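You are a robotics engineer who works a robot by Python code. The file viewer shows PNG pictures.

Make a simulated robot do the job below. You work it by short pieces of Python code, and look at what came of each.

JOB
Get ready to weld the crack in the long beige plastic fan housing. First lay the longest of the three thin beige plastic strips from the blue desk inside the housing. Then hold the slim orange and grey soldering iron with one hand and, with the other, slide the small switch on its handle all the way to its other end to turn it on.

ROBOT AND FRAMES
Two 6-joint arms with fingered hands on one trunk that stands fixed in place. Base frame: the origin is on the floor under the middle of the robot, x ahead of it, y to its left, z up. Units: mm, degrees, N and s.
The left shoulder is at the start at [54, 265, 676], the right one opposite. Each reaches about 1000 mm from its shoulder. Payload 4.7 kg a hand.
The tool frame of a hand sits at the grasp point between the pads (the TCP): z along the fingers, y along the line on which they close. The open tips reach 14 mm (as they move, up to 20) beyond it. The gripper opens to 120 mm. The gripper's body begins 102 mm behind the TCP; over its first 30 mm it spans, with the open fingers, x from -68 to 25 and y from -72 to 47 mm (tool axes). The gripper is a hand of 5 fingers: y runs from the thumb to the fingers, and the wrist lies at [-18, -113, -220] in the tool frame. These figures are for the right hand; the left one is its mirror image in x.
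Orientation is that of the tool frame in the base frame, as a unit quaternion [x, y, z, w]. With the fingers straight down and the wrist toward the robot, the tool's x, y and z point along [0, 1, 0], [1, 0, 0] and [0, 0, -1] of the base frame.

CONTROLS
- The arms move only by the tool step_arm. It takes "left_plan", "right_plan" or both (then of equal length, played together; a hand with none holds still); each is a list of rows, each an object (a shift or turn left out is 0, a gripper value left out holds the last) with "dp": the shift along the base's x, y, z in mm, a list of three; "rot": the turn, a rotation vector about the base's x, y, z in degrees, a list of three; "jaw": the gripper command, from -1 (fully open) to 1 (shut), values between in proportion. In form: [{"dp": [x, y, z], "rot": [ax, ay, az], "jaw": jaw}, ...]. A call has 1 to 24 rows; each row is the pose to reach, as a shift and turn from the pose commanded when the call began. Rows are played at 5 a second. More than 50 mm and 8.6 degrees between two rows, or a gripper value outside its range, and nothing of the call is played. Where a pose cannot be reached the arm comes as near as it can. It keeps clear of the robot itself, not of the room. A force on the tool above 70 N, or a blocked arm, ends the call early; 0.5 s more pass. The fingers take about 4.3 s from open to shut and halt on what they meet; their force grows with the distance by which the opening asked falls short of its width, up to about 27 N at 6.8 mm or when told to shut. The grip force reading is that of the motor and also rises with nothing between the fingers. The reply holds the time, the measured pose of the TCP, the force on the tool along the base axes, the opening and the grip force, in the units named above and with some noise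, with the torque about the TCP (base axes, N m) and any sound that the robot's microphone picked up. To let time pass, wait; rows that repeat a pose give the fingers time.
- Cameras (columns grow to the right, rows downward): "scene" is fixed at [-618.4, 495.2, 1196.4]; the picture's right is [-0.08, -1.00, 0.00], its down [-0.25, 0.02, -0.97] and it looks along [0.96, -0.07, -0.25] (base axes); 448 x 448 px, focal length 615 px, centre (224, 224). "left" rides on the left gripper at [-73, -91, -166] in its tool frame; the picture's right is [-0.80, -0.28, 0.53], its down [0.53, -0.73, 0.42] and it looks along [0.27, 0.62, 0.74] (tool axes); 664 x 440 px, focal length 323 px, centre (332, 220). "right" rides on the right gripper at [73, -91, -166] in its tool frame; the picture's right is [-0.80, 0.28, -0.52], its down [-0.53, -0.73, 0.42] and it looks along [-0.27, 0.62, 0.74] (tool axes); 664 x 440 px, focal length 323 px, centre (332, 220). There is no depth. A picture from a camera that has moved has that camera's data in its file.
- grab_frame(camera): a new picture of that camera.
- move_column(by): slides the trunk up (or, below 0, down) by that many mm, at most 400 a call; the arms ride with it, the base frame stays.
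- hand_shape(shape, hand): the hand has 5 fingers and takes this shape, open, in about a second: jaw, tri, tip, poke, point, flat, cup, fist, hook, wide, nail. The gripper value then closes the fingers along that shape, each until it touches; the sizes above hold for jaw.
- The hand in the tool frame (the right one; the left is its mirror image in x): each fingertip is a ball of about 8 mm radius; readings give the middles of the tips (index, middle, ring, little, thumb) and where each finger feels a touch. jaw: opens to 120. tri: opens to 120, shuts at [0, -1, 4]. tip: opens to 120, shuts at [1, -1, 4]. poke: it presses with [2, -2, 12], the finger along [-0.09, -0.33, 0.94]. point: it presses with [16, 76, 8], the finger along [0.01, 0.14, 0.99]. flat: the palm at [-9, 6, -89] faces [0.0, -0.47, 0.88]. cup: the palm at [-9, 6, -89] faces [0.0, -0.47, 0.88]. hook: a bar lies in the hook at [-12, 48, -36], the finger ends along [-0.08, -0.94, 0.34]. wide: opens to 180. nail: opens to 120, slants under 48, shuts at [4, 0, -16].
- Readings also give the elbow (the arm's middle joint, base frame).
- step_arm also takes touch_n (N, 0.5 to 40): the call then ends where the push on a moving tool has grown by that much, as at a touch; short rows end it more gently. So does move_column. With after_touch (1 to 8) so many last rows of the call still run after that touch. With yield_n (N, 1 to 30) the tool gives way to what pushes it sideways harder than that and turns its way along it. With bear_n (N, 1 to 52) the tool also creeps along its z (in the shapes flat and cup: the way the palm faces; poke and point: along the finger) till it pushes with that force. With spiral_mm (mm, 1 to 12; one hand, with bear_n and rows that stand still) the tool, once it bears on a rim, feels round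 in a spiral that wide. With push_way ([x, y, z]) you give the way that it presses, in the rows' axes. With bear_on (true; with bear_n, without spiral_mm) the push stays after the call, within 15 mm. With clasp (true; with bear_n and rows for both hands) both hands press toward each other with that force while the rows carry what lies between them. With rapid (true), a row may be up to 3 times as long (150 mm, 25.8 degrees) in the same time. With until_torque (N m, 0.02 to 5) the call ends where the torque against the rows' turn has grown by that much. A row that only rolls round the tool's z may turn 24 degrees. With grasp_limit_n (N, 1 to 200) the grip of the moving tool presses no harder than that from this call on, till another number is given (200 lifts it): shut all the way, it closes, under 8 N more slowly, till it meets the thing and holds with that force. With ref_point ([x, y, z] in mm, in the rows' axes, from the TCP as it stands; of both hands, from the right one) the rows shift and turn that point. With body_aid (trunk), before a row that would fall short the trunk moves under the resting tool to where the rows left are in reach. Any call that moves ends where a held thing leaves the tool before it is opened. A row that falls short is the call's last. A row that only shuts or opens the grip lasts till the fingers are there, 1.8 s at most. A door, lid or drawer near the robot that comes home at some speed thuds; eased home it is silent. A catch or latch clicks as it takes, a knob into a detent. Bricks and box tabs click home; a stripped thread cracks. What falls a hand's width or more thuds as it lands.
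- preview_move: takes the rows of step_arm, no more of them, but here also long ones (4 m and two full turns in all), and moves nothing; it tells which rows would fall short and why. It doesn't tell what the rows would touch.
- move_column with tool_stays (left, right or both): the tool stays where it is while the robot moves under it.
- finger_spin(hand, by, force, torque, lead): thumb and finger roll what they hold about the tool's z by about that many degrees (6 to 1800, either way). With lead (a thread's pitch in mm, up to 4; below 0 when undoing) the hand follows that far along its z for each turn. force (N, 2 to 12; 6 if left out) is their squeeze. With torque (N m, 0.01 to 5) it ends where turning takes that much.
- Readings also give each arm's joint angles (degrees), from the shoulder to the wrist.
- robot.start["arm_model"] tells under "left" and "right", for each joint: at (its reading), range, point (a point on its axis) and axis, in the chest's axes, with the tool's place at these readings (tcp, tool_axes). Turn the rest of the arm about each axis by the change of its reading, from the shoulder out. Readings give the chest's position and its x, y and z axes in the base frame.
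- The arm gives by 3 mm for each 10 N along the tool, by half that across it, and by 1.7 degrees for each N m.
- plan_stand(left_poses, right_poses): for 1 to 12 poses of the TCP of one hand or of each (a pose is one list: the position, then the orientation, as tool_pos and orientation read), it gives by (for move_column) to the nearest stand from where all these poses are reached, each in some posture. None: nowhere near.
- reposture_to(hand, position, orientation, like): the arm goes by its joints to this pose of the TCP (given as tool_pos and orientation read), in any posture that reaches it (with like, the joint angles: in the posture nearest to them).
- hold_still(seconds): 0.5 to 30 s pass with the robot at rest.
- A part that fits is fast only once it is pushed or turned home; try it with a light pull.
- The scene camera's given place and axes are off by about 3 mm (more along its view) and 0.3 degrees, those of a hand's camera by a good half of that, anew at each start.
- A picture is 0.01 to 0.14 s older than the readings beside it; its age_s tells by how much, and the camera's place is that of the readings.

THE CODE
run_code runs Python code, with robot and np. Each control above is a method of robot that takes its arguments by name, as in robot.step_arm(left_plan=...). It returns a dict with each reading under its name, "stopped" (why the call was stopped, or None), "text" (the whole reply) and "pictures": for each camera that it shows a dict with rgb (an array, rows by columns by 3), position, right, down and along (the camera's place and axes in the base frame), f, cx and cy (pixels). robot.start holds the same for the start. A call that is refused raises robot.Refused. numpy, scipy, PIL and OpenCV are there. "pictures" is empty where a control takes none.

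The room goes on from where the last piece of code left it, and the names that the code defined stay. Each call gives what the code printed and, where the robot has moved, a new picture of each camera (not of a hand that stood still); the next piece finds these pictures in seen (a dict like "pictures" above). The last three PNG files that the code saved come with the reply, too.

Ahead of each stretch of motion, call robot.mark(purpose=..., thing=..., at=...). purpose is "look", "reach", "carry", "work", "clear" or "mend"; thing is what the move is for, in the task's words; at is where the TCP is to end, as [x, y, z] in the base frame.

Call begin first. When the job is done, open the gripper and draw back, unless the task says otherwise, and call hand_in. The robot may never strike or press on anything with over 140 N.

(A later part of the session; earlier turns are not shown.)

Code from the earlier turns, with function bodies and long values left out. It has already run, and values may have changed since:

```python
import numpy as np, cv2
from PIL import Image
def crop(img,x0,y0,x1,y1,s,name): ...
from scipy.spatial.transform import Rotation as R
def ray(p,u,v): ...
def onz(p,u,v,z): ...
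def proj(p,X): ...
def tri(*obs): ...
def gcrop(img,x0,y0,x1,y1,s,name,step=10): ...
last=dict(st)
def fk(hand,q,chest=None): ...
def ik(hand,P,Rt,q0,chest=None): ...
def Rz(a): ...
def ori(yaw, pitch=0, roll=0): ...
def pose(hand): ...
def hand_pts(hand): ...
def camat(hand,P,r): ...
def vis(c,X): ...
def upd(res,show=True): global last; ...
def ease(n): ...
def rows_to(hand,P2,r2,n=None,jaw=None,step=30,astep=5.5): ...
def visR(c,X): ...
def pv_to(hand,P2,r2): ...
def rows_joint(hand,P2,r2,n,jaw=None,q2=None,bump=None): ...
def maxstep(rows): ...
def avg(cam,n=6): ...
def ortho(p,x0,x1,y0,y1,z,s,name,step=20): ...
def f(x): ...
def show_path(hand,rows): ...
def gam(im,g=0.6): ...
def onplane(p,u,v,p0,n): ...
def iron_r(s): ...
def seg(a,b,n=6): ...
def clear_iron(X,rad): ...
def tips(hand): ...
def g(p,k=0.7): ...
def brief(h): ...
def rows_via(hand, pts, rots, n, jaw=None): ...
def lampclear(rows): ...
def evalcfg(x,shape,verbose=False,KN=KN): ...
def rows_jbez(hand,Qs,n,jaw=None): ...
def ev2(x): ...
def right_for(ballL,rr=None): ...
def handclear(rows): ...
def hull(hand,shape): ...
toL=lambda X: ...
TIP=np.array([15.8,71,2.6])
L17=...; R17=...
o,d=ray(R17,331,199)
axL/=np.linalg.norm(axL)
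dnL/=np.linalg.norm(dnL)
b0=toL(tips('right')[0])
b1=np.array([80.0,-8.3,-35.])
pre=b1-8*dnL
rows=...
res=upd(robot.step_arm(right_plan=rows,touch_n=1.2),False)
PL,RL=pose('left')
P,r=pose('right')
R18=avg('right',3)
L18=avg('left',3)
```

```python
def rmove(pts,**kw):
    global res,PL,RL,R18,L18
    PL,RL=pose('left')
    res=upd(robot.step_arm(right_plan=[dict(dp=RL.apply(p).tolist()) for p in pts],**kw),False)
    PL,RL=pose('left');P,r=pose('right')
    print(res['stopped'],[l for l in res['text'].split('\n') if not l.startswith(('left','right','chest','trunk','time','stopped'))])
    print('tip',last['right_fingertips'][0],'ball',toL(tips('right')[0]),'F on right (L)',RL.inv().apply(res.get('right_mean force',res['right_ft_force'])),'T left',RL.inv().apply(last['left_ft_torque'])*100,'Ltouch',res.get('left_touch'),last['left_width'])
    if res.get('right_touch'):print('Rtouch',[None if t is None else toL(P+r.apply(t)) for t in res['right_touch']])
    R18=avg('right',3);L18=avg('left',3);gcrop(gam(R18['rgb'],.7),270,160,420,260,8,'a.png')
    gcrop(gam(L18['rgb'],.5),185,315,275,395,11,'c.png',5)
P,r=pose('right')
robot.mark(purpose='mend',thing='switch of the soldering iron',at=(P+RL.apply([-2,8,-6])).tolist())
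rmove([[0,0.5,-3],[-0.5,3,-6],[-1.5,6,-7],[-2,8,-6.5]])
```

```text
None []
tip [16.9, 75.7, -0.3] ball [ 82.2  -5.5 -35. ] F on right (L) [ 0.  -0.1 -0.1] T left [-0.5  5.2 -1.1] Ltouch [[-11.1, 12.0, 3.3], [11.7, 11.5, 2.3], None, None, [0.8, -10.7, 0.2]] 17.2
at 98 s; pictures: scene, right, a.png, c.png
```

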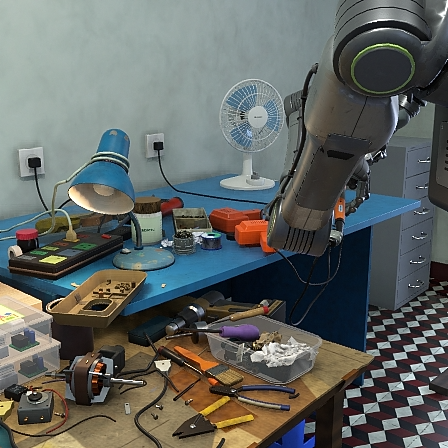

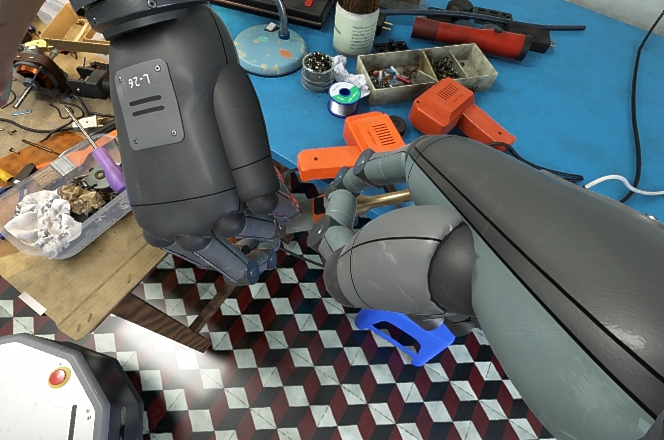

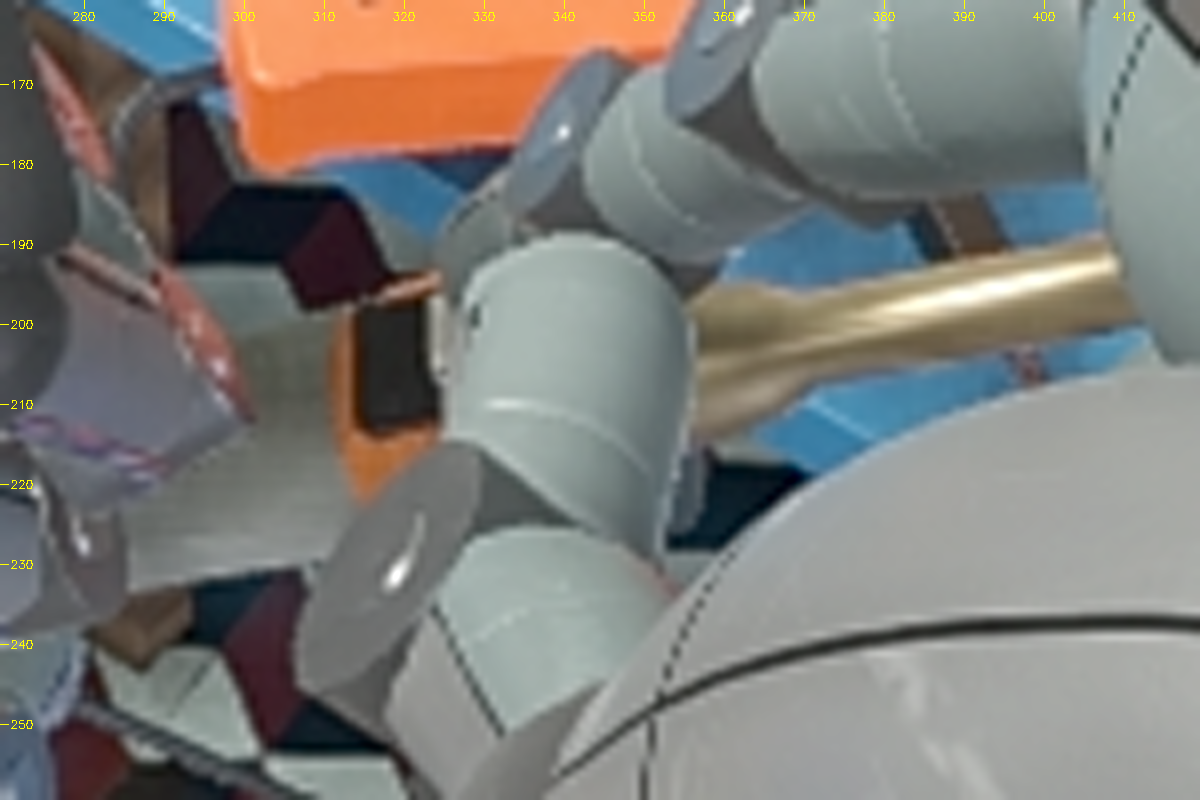

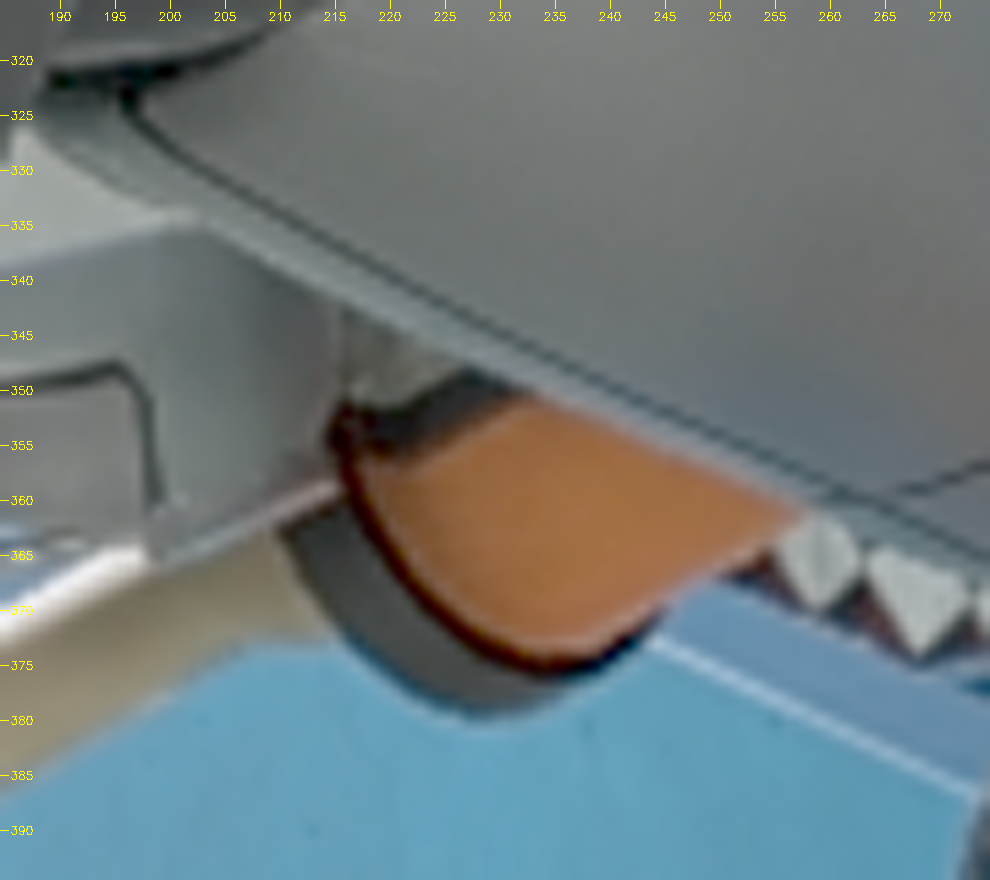

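```python
P,r=pose('right')
robot.mark(purpose='work',thing='switch of the soldering iron',at=(P+RL.apply([-12,3,6])).tolist())
rmove([[0,2.6,0],[0,2.8,1.5],[0,2.8,3],[-0.3,2.8,4.5],[-1.5,2.9,4.8],[-3,3,5],[-4.5,3,5.2],[-6,3.1,5.4],[-6,3.1,5.4],[-6,3.1,5.4]],touch_n=6)
```

```text
None ['heard: click']
tip [16.9, 75.7, -0.3] ball [ 77.8  -3.4 -28.4] F on right (L) [ 1.7 -0.5 -1.5] T left [ 2.4 -4.8 -0.4] Ltouch [[-11.3, 12.0, 2.7], [11.9, 11.1, 2.3], None, None, [0.3, -11.0, 1.2]] 17.7
Rtouch [array([ 72.5,  -3.4, -23.5]), None, None, None, None]
at 101 s; pictures: scene, right, a.png, c.png
```

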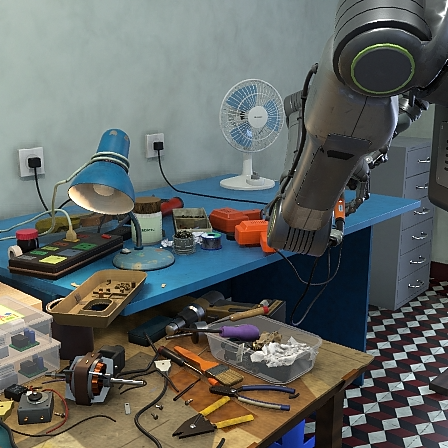

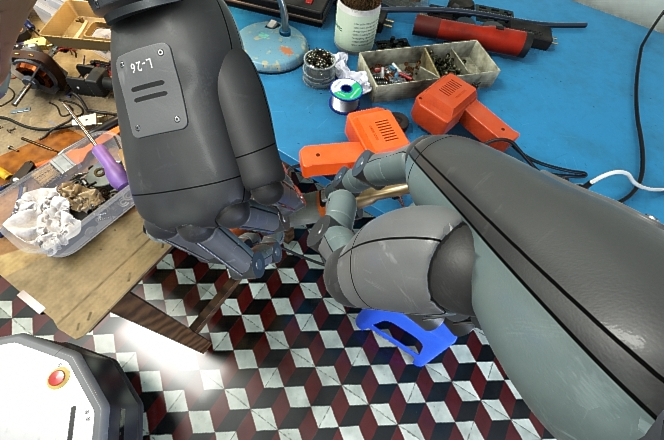

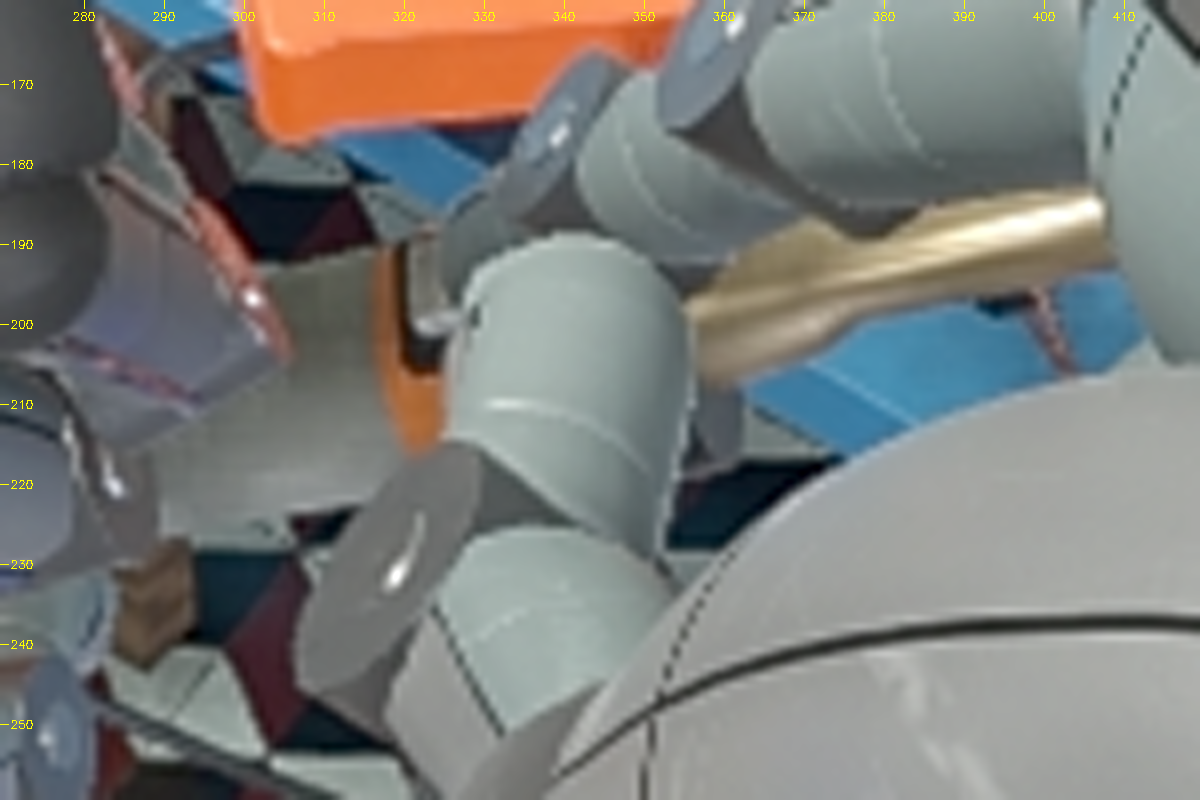

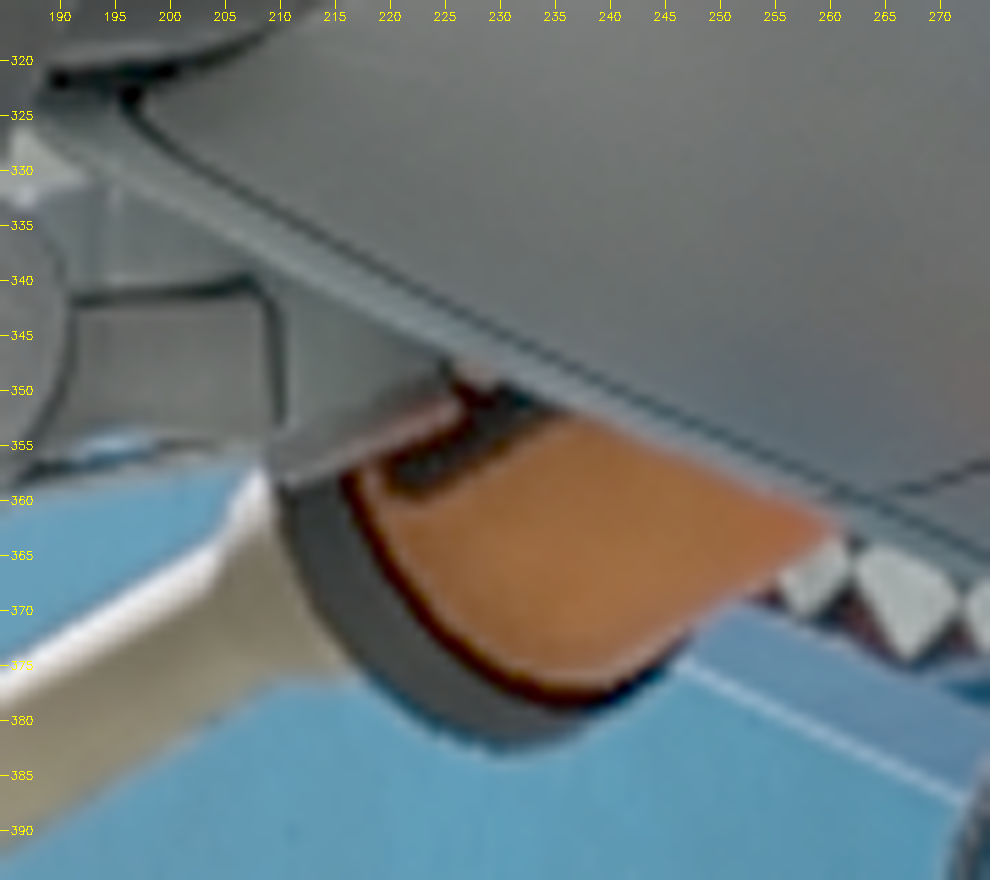

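```python
rmove([[-1,0,0.1],[-2,0,0.25],[-2.8,0,0.4],[-2.8,0,0.4],[-2.8,0,0.4]],touch_n=3)
```

```text
None []
tip [16.8, 75.0, -0.1] ball [ 77.2  -2.6 -30.9] F on right (L) [ 2.9 -1.2 -2.3] T left [ 1.8 -5.3  5.9] Ltouch [[-10.6, 12.6, 1.7], [11.6, 10.8, 2.2], None, None, [1.7, -10.0, 0.7]] 17.7
Rtouch [array([ 73.7,  -3.6, -25.2]), None, None, None, None]
at 102 s; pictures: scene, a.png, c.png
```

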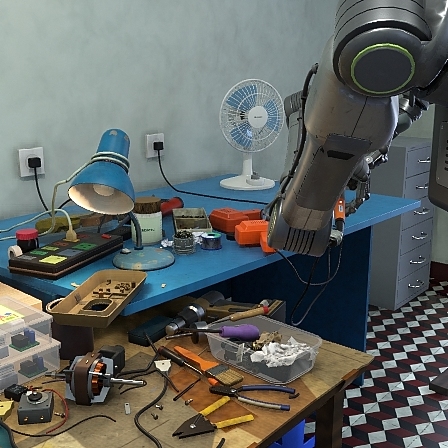

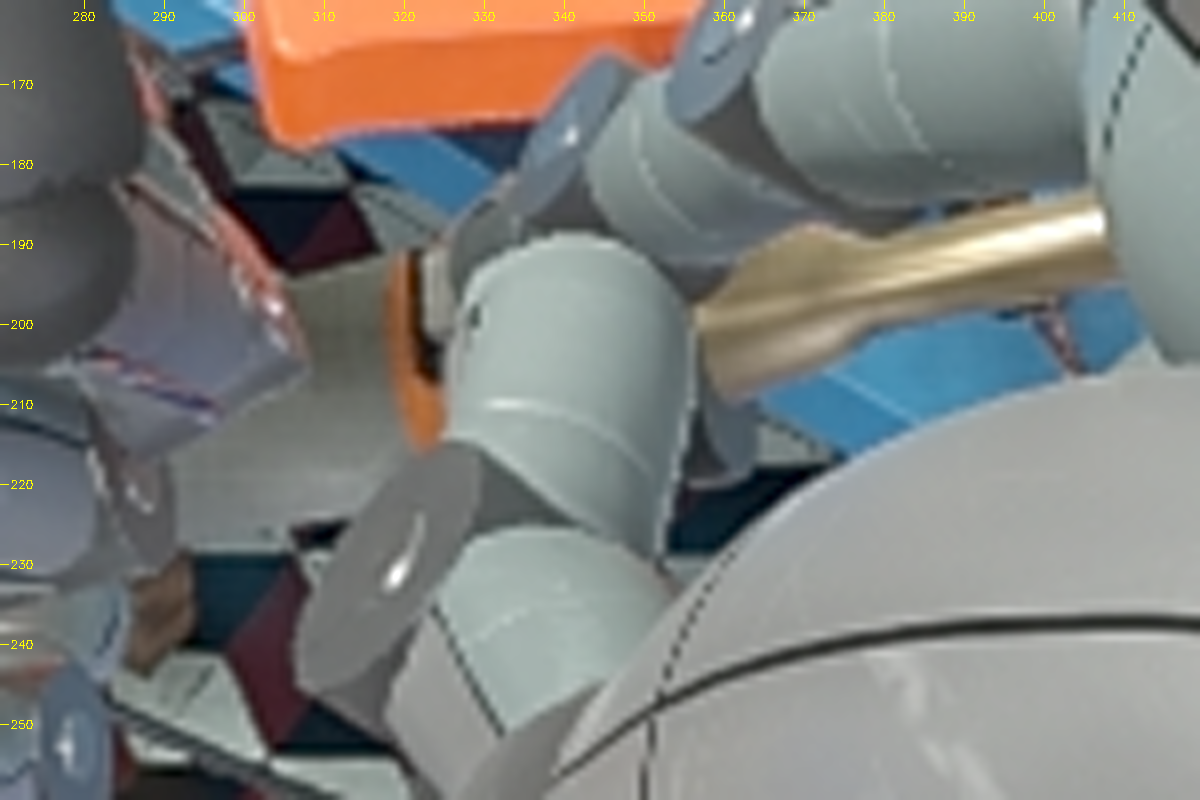

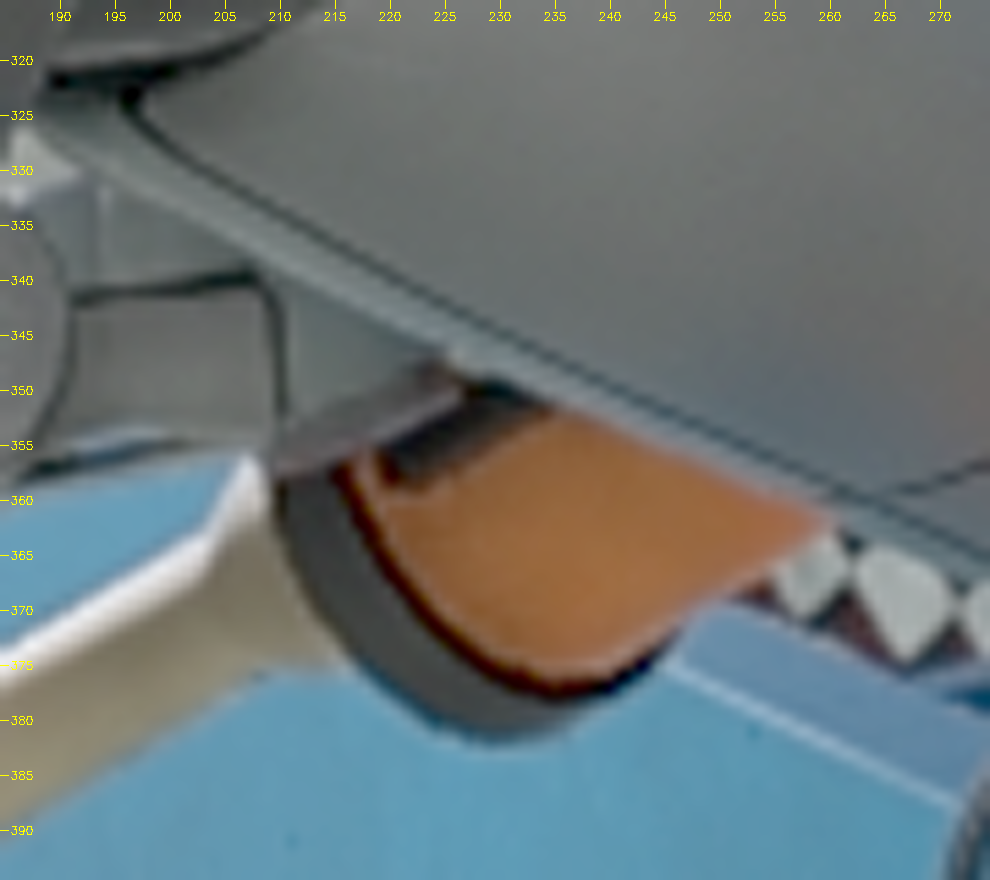

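```python
P,r=pose('right')
robot.mark(purpose='clear',thing='switch of the soldering iron',at=(P+RL.apply([28,8,-28])).tolist())
rmove([[2,0,-2],[5,0.5,-7],[11,2,-14],[20,5,-22],[28,8,-28]])
R19=avg('right',6)
a=cv2.resize(gam(R17['rgb'],.7)[185:230,285:335],None,fx=12,fy=12,interpolation=cv2.INTER_CUBIC);b=cv2.resize(gam(R19['rgb'],.7)[175:220,280:330],None,fx=12,fy=12,interpolation=cv2.INTER_CUBIC)
Image.fromarray(np.hstack([a,b])).save('b.png')
```

```text
None []
tip [16.4, 73.7, 0.0] ball [101.8   7.1 -57.6] F on right (L) [ 0.4  0.8 -0.8] T left [ 0.8  5.8 -3.9] Ltouch [[-10.4, 11.9, 3.2], [9.6, 10.4, 1.1], None, None, [1.4, -11.1, 1.1]] 17.7
at 104 s; pictures: scene, right, a.png, c.png, b.png
```

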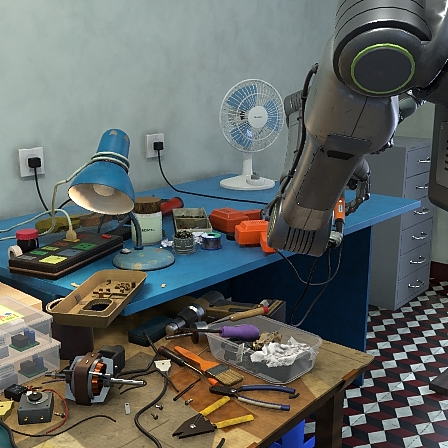

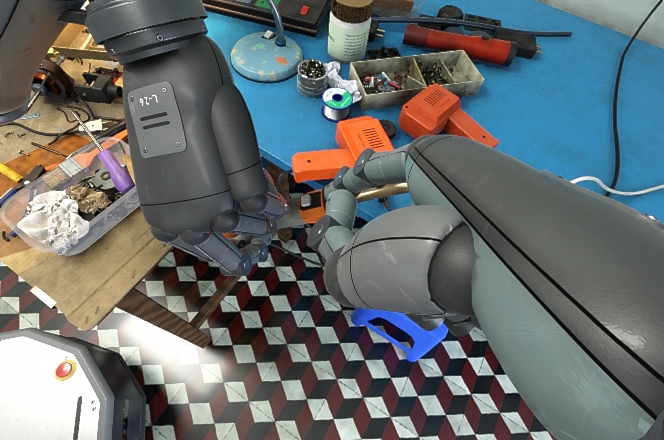

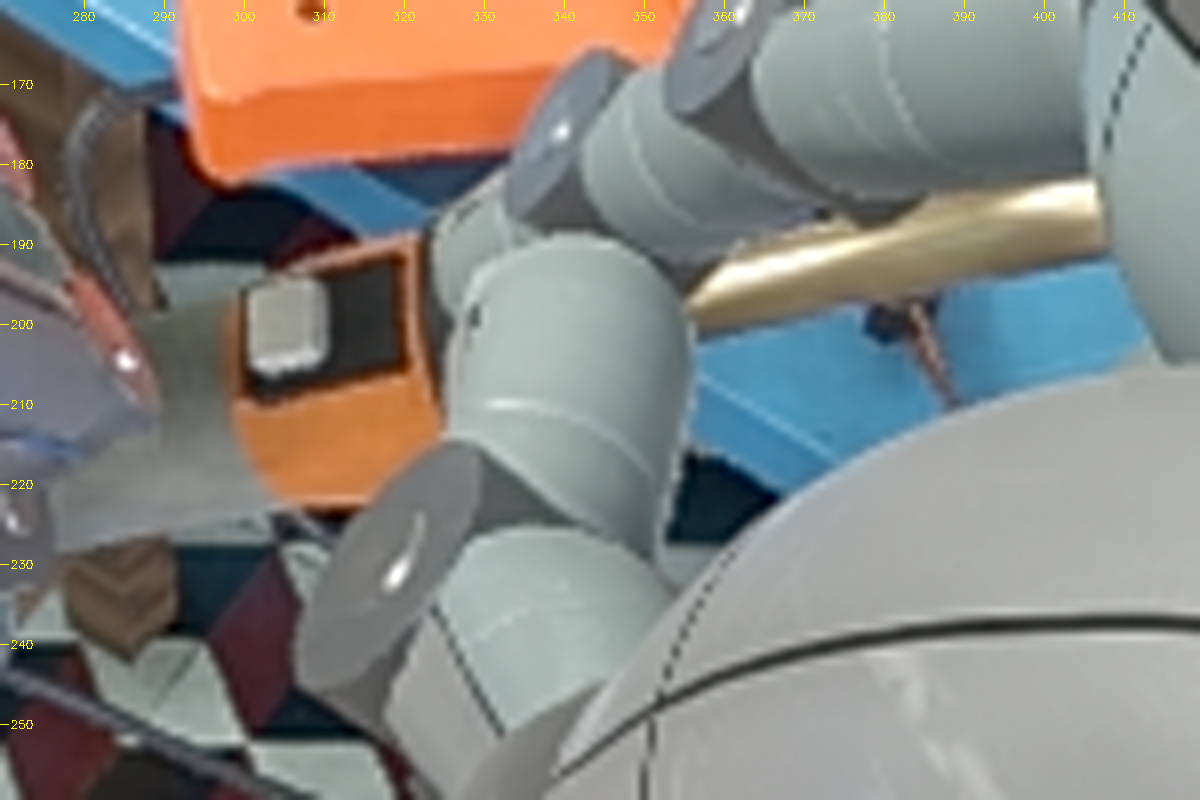

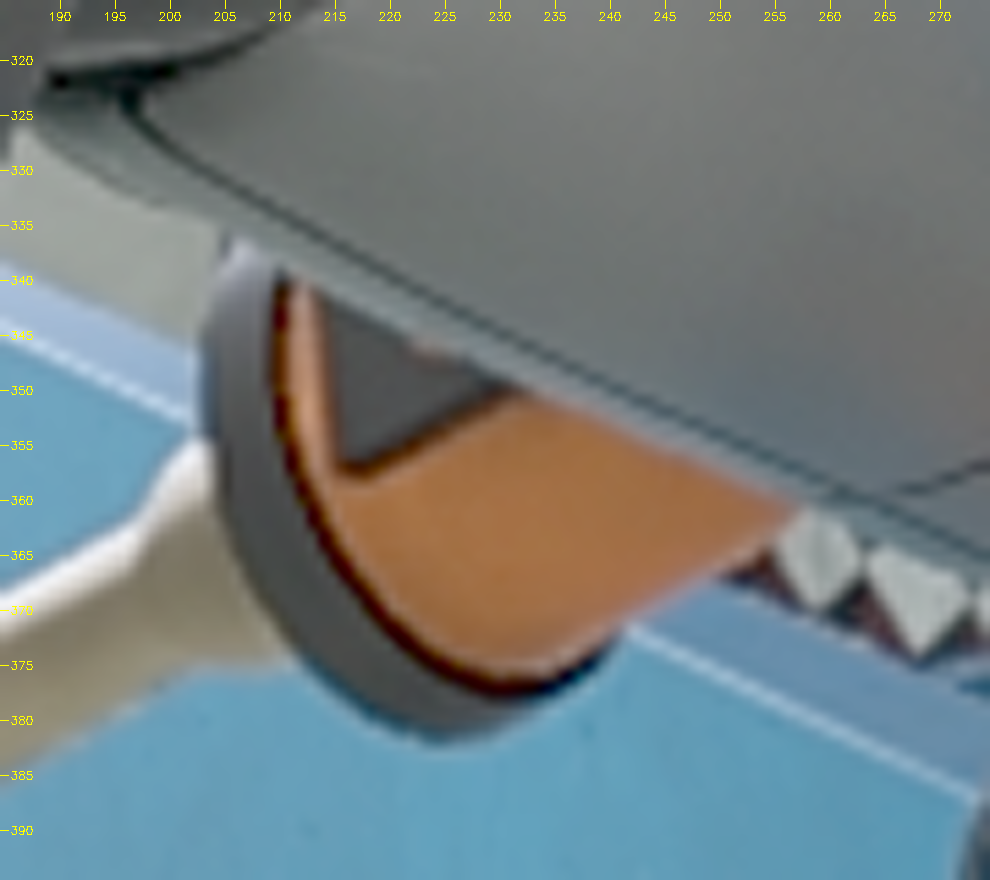

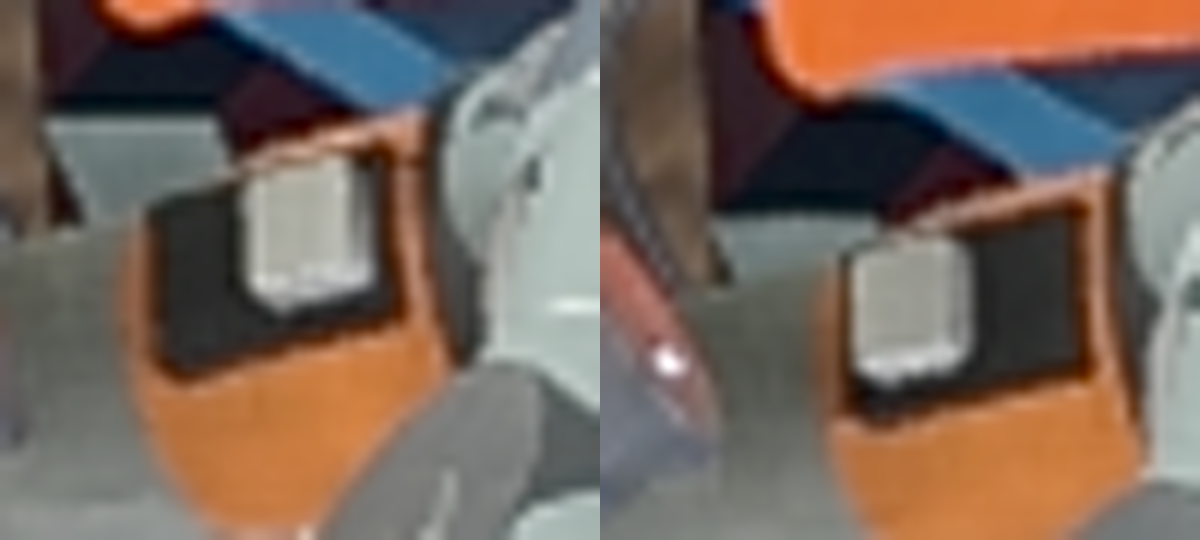

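```python
PL,RL=pose('left');PR,RR=pose('right')
X,e=tri((L18,216,357),(R19,319.5,191.5));print('plate corner',toL(X),e)
p=np.array([716,436,800.]);rr=ori(14,3,-7)
lr=rows_via('left',[[700,270,880],[706,405,865],p],rr,24)
rv=(rr*RL.inv()).as_rotvec(degrees=True)
for x,t in zip(lr,ease(24)): x['rot']=(rv*(1-(1-t)**1.2)).tolist()
pR=PR+[-55,-35,115];rR=RR*R.from_rotvec(0.5*(RR.inv()*ori(68,15,0)).as_rotvec())
rrw=rows_via('right',[PR+[-10,-35,50],pR],rR,12);rrw+=[rrw[-1]]*12
cL,radL=hull('left','tri');cR,radR=hull('right','point');cR=np.vstack([cR,TIP]);radR=np.r_[radR,8];mins=[]
for i,(a,b) in enumerate(zip(lr,rrw)):
    ra=R.from_rotvec(a['rot'],degrees=True)*RL;pa=PL+a['dp'];WR=PR+b['dp']+(R.from_rotvec(b['rot'],degrees=True)*RR).apply(cR)
    WL=np.vstack([pa+ra.apply(cL),pa+ra.apply([axL*s for s in range(80,185,10)])]);rl=np.r_[radL,[15]+[6]*10]
    mins.append(round((np.linalg.norm(WL[:,None]-WR[None],axis=2)-rl[:,None]-radR[None]).min()))
    if i%3==2:print(pa,'tip',pa+ra.apply(axL*180),'rear',pa+ra.apply(-128*axL+[0,-15,0]))
print(mins,maxstep(lr),min(lampclear(lr)))
pv=robot.preview_move(left_plan=lr,right_plan=rrw)['text'];print(pv[:200])
if pv.startswith('every row') and min(mins)>=12:
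    robot.mark(purpose='carry',thing='soldering iron',at=[723,446,761])
    res=upd(robot.step_arm(left_plan=lr,right_plan=rrw),False);brief('left')
    R20=avg('right',4);L20=avg('left',3);S20=avg('scene',4)
    gcrop(gam(R20['rgb'],.8),120,40,380,260,4,'a.png',20);gcrop(gam(L20['rgb'],.6),100,140,620,440,2.6,'b.png',20);gcrop(S20['rgb'],110,200,290,300,7,'c.png')
```

```text
plate corner [ 78.1 -12.1 -25.7] [0.9, 0.9]
[709.  171.1 881.6] tip [867.8 178.6 965.9] rear [596.2 180.7 823. ]
[706.5 217.8 879.1] tip [859.  275.5 955.6] rear [594.3 191.3 825. ]
[705.3 271.5 873.9] tip [833.2 381.3 936.8] rear [606.1 205.9 828.2]
[705.7 324.9 864.7] tip [792.  476.  910.4] rear [632.4 226.3 830.7]
[707.6 371.  851. ] tip [744.2 544.9 879.3] rear [667.5 252.  829.3]
[710.5 405.1 833.7] tip [700.8 584.3 847.6] rear [702.5 278.5 822.4]
[713.6 426.1 815.3] tip [669.8 600.6 819.7] rear [729.9 299.7 811.2]
[716. 436. 800.] tip [654.6 605.2 799.7] rear [745.1 312.  799.4]
[29, 31, 41, 58, 81, 107, 135, 159, 180, 202, 225, 246, 265, 272, 274, 277, 279, 281, 284, 286, 288, 290, 292, 294] (np.float64(18.4), np.float64(6.7)) 102
every row is in reach
left fingertips at the last pose, as now bent (base frame): [[735.0, 432.0, 798.0], [728.0, 450.0, 796.0], [697.0, 472.0, 873.0], [692.0, 486.0, 877.0], [700.0, 432.0, 796.0]]
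ri
{'left_tool_pos': [717.2, 436.4, 799.8], 'left_ft_force': [-0.4, -1.2, -0.3], 'left_ft_torque': [0.03, 0.01, 0.01], 'left_width': 17.2, 'left_grasp_force': 26.7, 'left_joint angles': [23.4, 31.8, 0.0, 92.8, 24.0, -74.9, 24.7]} touch [[-11.6, 12.2, 2.1], [11.1, 9.9, 1.9], None, None, [0.9, -11.3, 1.0]] stopped None
["left joints allow a turn about the tool's z of: [120.0, -80.0]", "right joints allow a turn about the tool's z of: [30.0, -40.0]"]
[[736.7 430.2 798.5]
 [700.6 431.4 795.9]]
at 110 s; pictures: scene, right, left, a.png, b.png, c.png
```

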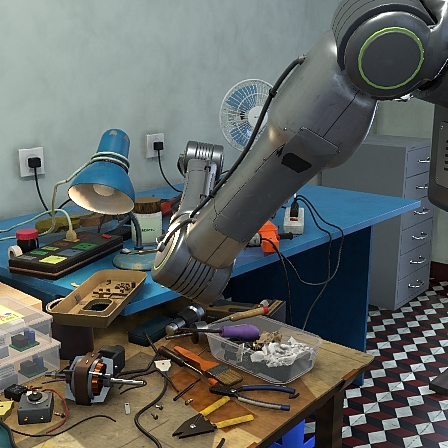

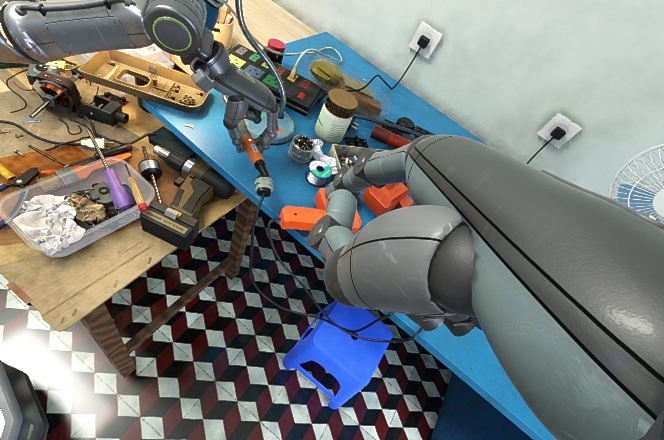

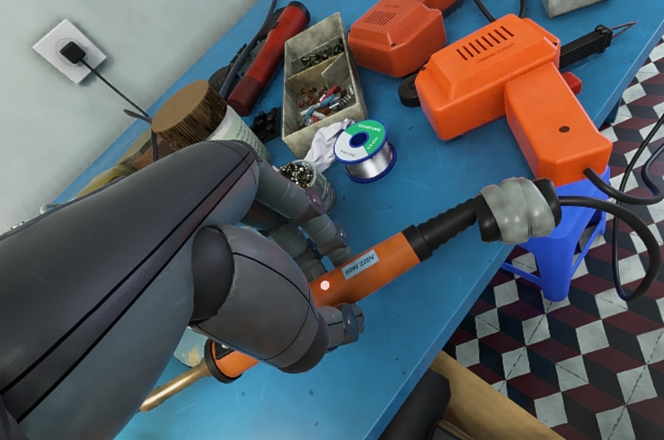

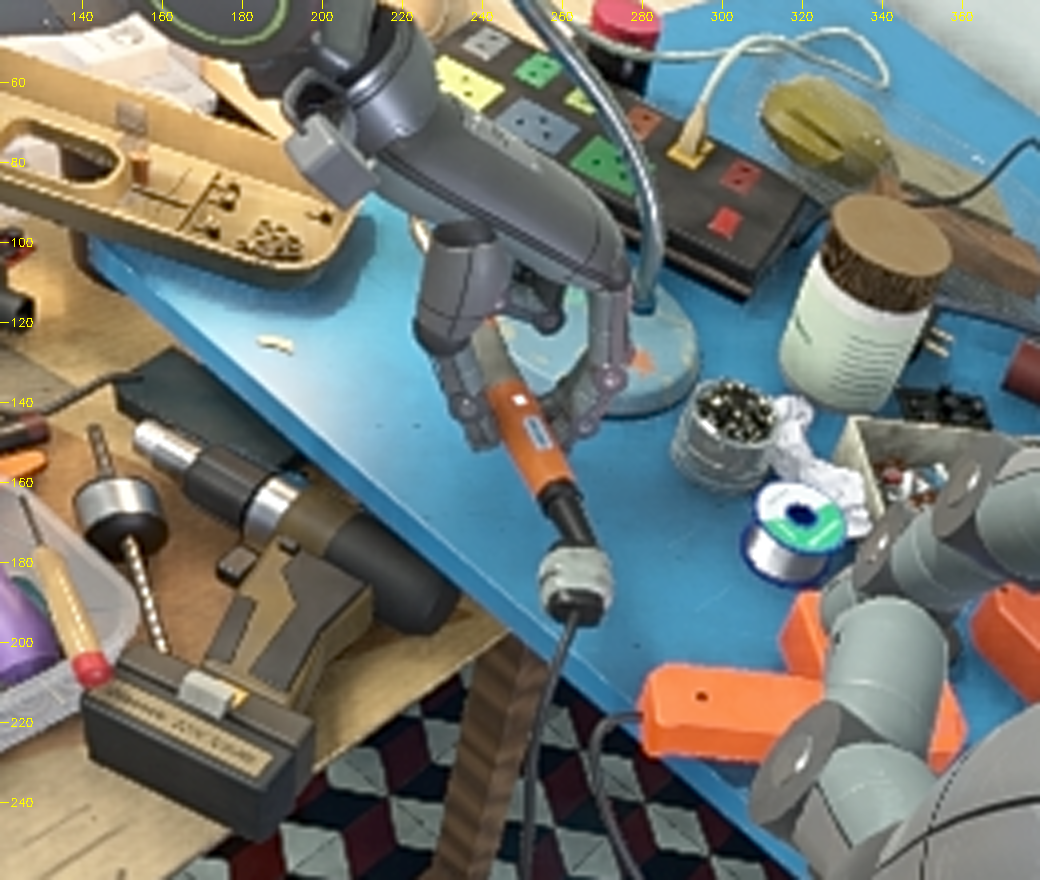

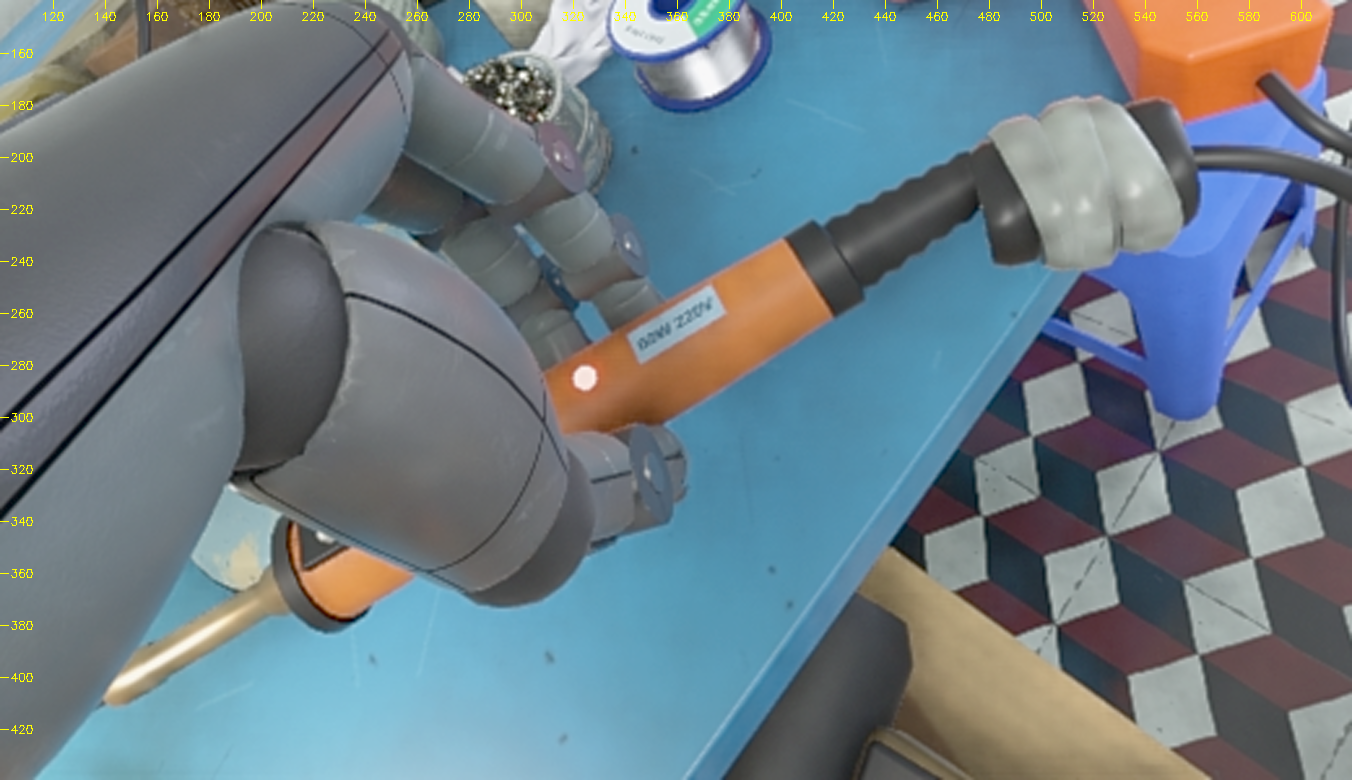

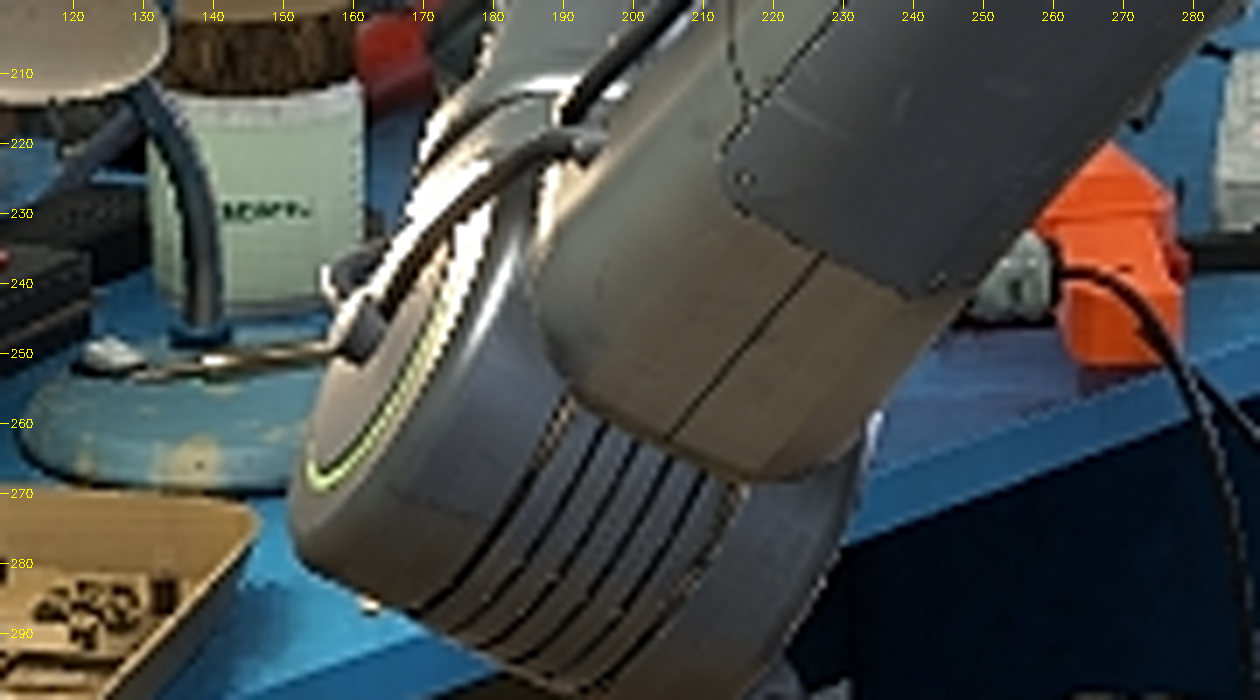

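```python
sl,e=tri((L20,141,407),(S20,136,252));print('sleeve',sl,e)
print('cord exit',tri((L20,560,200),(S20,260.5,238.5),(R20,263,193)))
en,e=tri((L20,411,246),(R20,258.5,162.5));print('end',en,e,'led',tri((L20,324.5,284.7),(R20,249.2,139.5)))
d=sl-en;print(np.degrees(np.arctan2(d[1],d[0])),np.degrees(np.arcsin(d[2]/np.linalg.norm(d))))
```

```text
sleeve [666.  588.  800.1] [2.6, 2.6]
cord exit (array([732.6, 308.5, 806.3]), [0.6, 1.6, 1.7])
end [729.2 385.7 803.9] [0.7, 0.7] led (array([712. , 436.2, 815. ]), [1.2, 1.2])
107.35294745106921 -1.0110540965061687
at 110 s; pictures: none, as the robot has not moved
```

```python
P,r=pose('left');rr=ori(23,2,-6);p=np.array([726,446.5,768.])
rows=rows_via('left',[p+[0,0,22],p],rr,7);b=rows[-1]
for k in range(1,10): rows.append(dict(dp=(np.array(b['dp'])+[0,0,-1.2*k]).tolist(),rot=b['rot']))
res=upd(robot.step_arm(left_plan=rows,touch_n=2.5),False);brief('left');print(last['left_fingertips'])
L21=avg('left',3);_=ortho(g(L21,.8),590,830,290,640,762.5,3.6,'a.png',10)
R21=avg('right',4);gcrop(gam(R21['rgb'],.8),170,80,330,250,6,'b.png',20)
```

```text
{'left_tool_pos': [724.9, 446.1, 759.7], 'left_ft_force': [-0.5, 0.4, 0.2], 'left_ft_torque': [0.03, 0.0, -0.03], 'left_width': 17.6, 'left_grasp_force': 26.7, 'left_joint angles': [23.7, 28.1, 0.0, 87.4, 15.0, -73.0, 30.6]} touch [[-9.9, 11.8, 1.9], [10.8, 9.4, 2.4], None, None, [1.6, -10.6, 1.8]] stopped stopped in row 16 (left hand): the force on the tool changed by as much as was asked; the commanded pose now lies on the row's line, as far along as the tool got
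["left joints allow a turn about the tool's z of: [110.0, -120.0]", "stopped in row 16 (left hand): the force on the tool changed by as much as was asked; the commanded pose now lies on the row's line, as far along as the tool got"]
[[744.8 443.9 756.9]
 [709.2 438.6 756.1]]
[[-9.4, 17.3, 4.4], [11.6, 14.2, 2.8], [29.8, -5.4, -77.9], [44.0, -6.9, -83.9], [-0.4, -17.5, 3.1]]
at 114 s; pictures: scene, left, a.png, b.png
```

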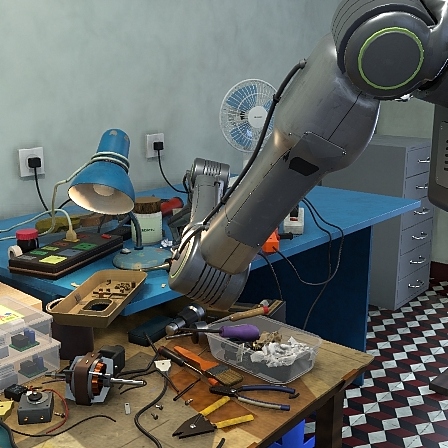

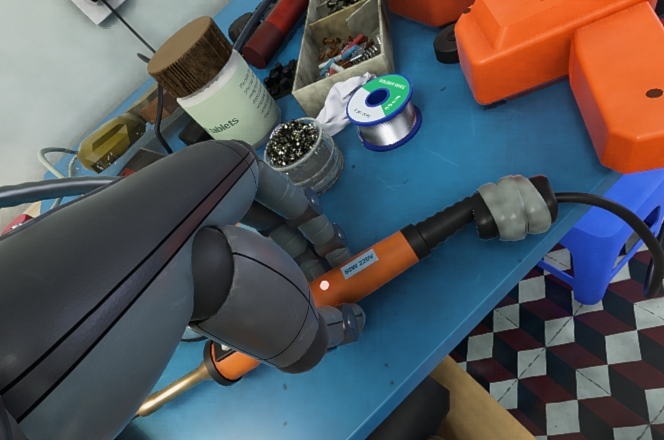

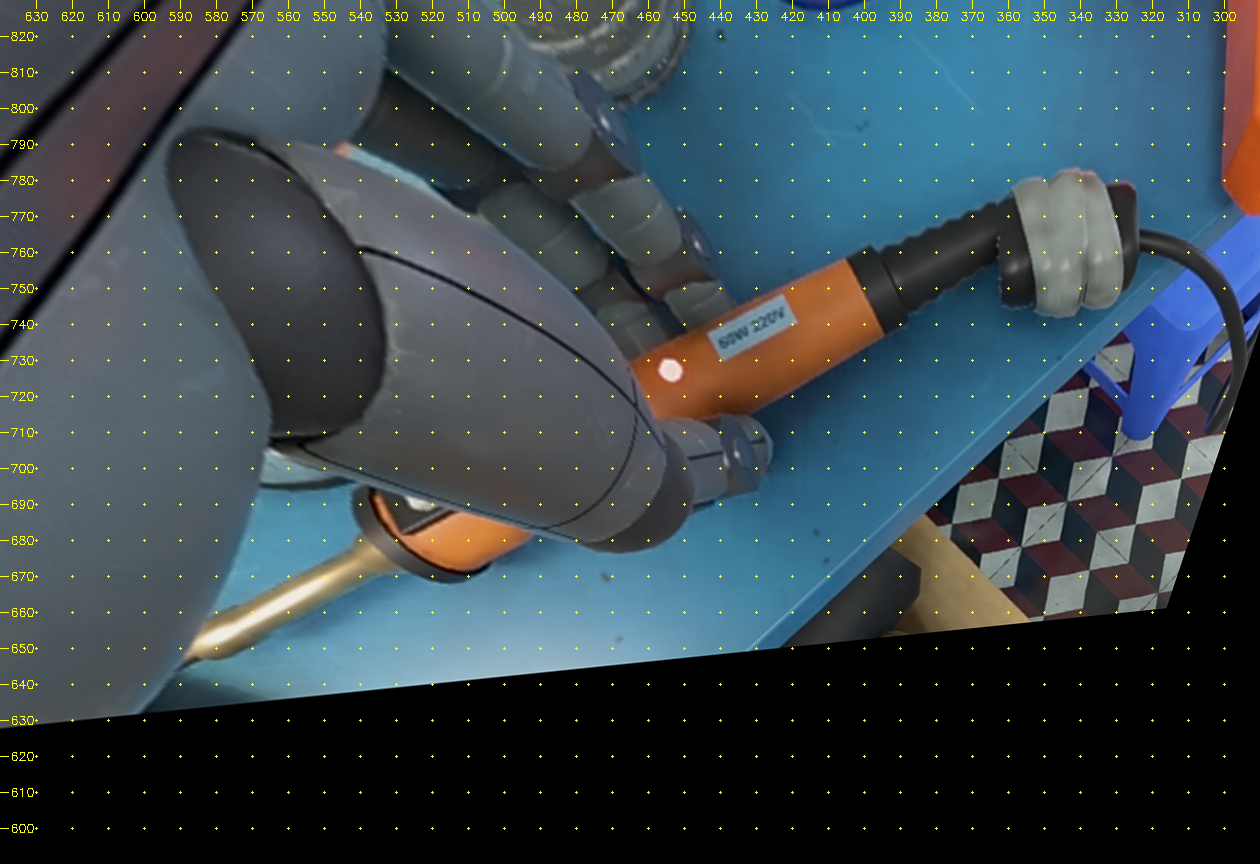

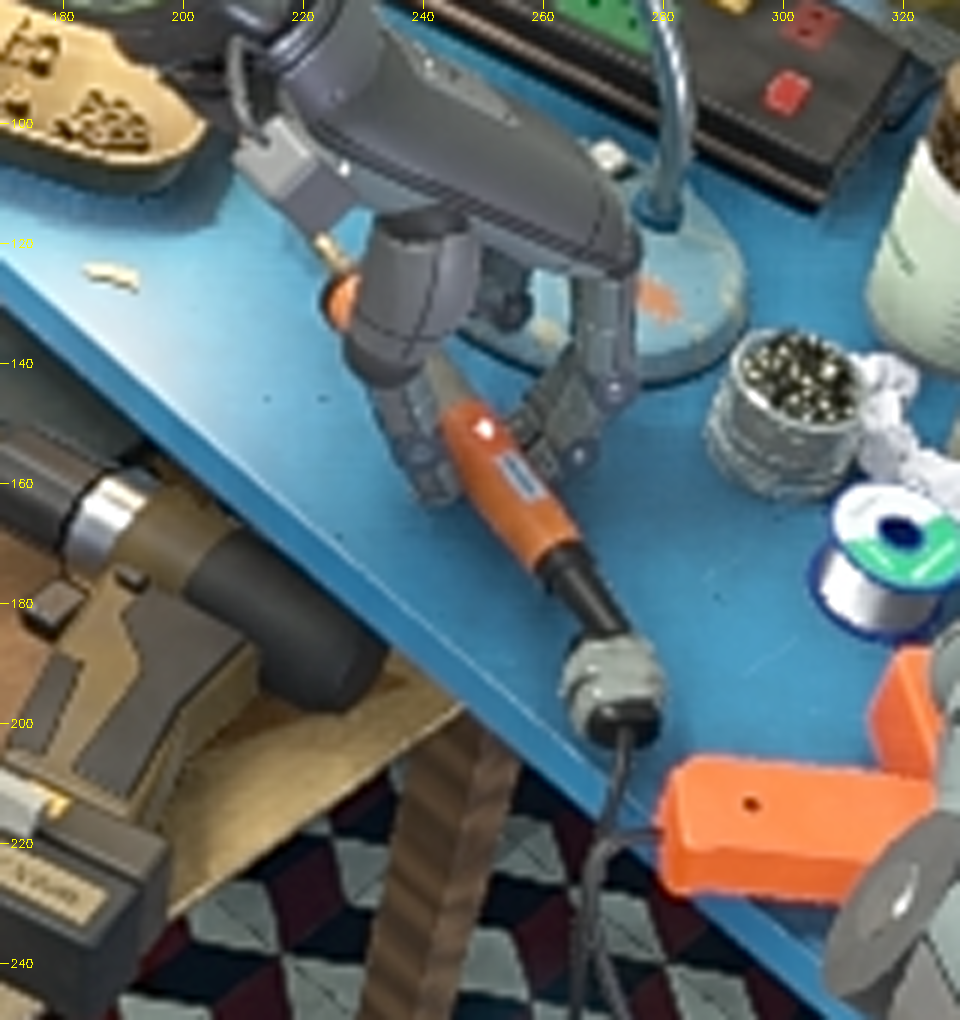

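```python
robot.mark(purpose='clear',thing='soldering iron',at=[640,370,900])
res=upd(robot.step_arm(left_plan=[dict(dp=[0,0,0.5],jaw=0.4)]*6),False);brief('left')
L22=avg('left',3);_=ortho(g(L22,.8),590,830,290,640,762.5,3.6,'a.png',10)
```

```text
{'left_tool_pos': [724.6, 445.9, 762.7], 'left_ft_force': [-1.4, -0.8, 2.3], 'left_ft_torque': [-0.05, 0.09, -0.01], 'left_width': 33.1, 'left_grasp_force': 0.1, 'left_joint angles': [23.7, 28.2, 0.0, 87.5, 15.1, -73.1, 30.6]} touch [None, None, None, None, [6.9, -28.9, 13.7]] stopped None
["left joints allow a turn about the tool's z of: [110.0, -120.0]"]
[[752.8 447.6 759.8]
 [699.8 436.  757.8]]
at 116 s; pictures: scene, left, a.png
```

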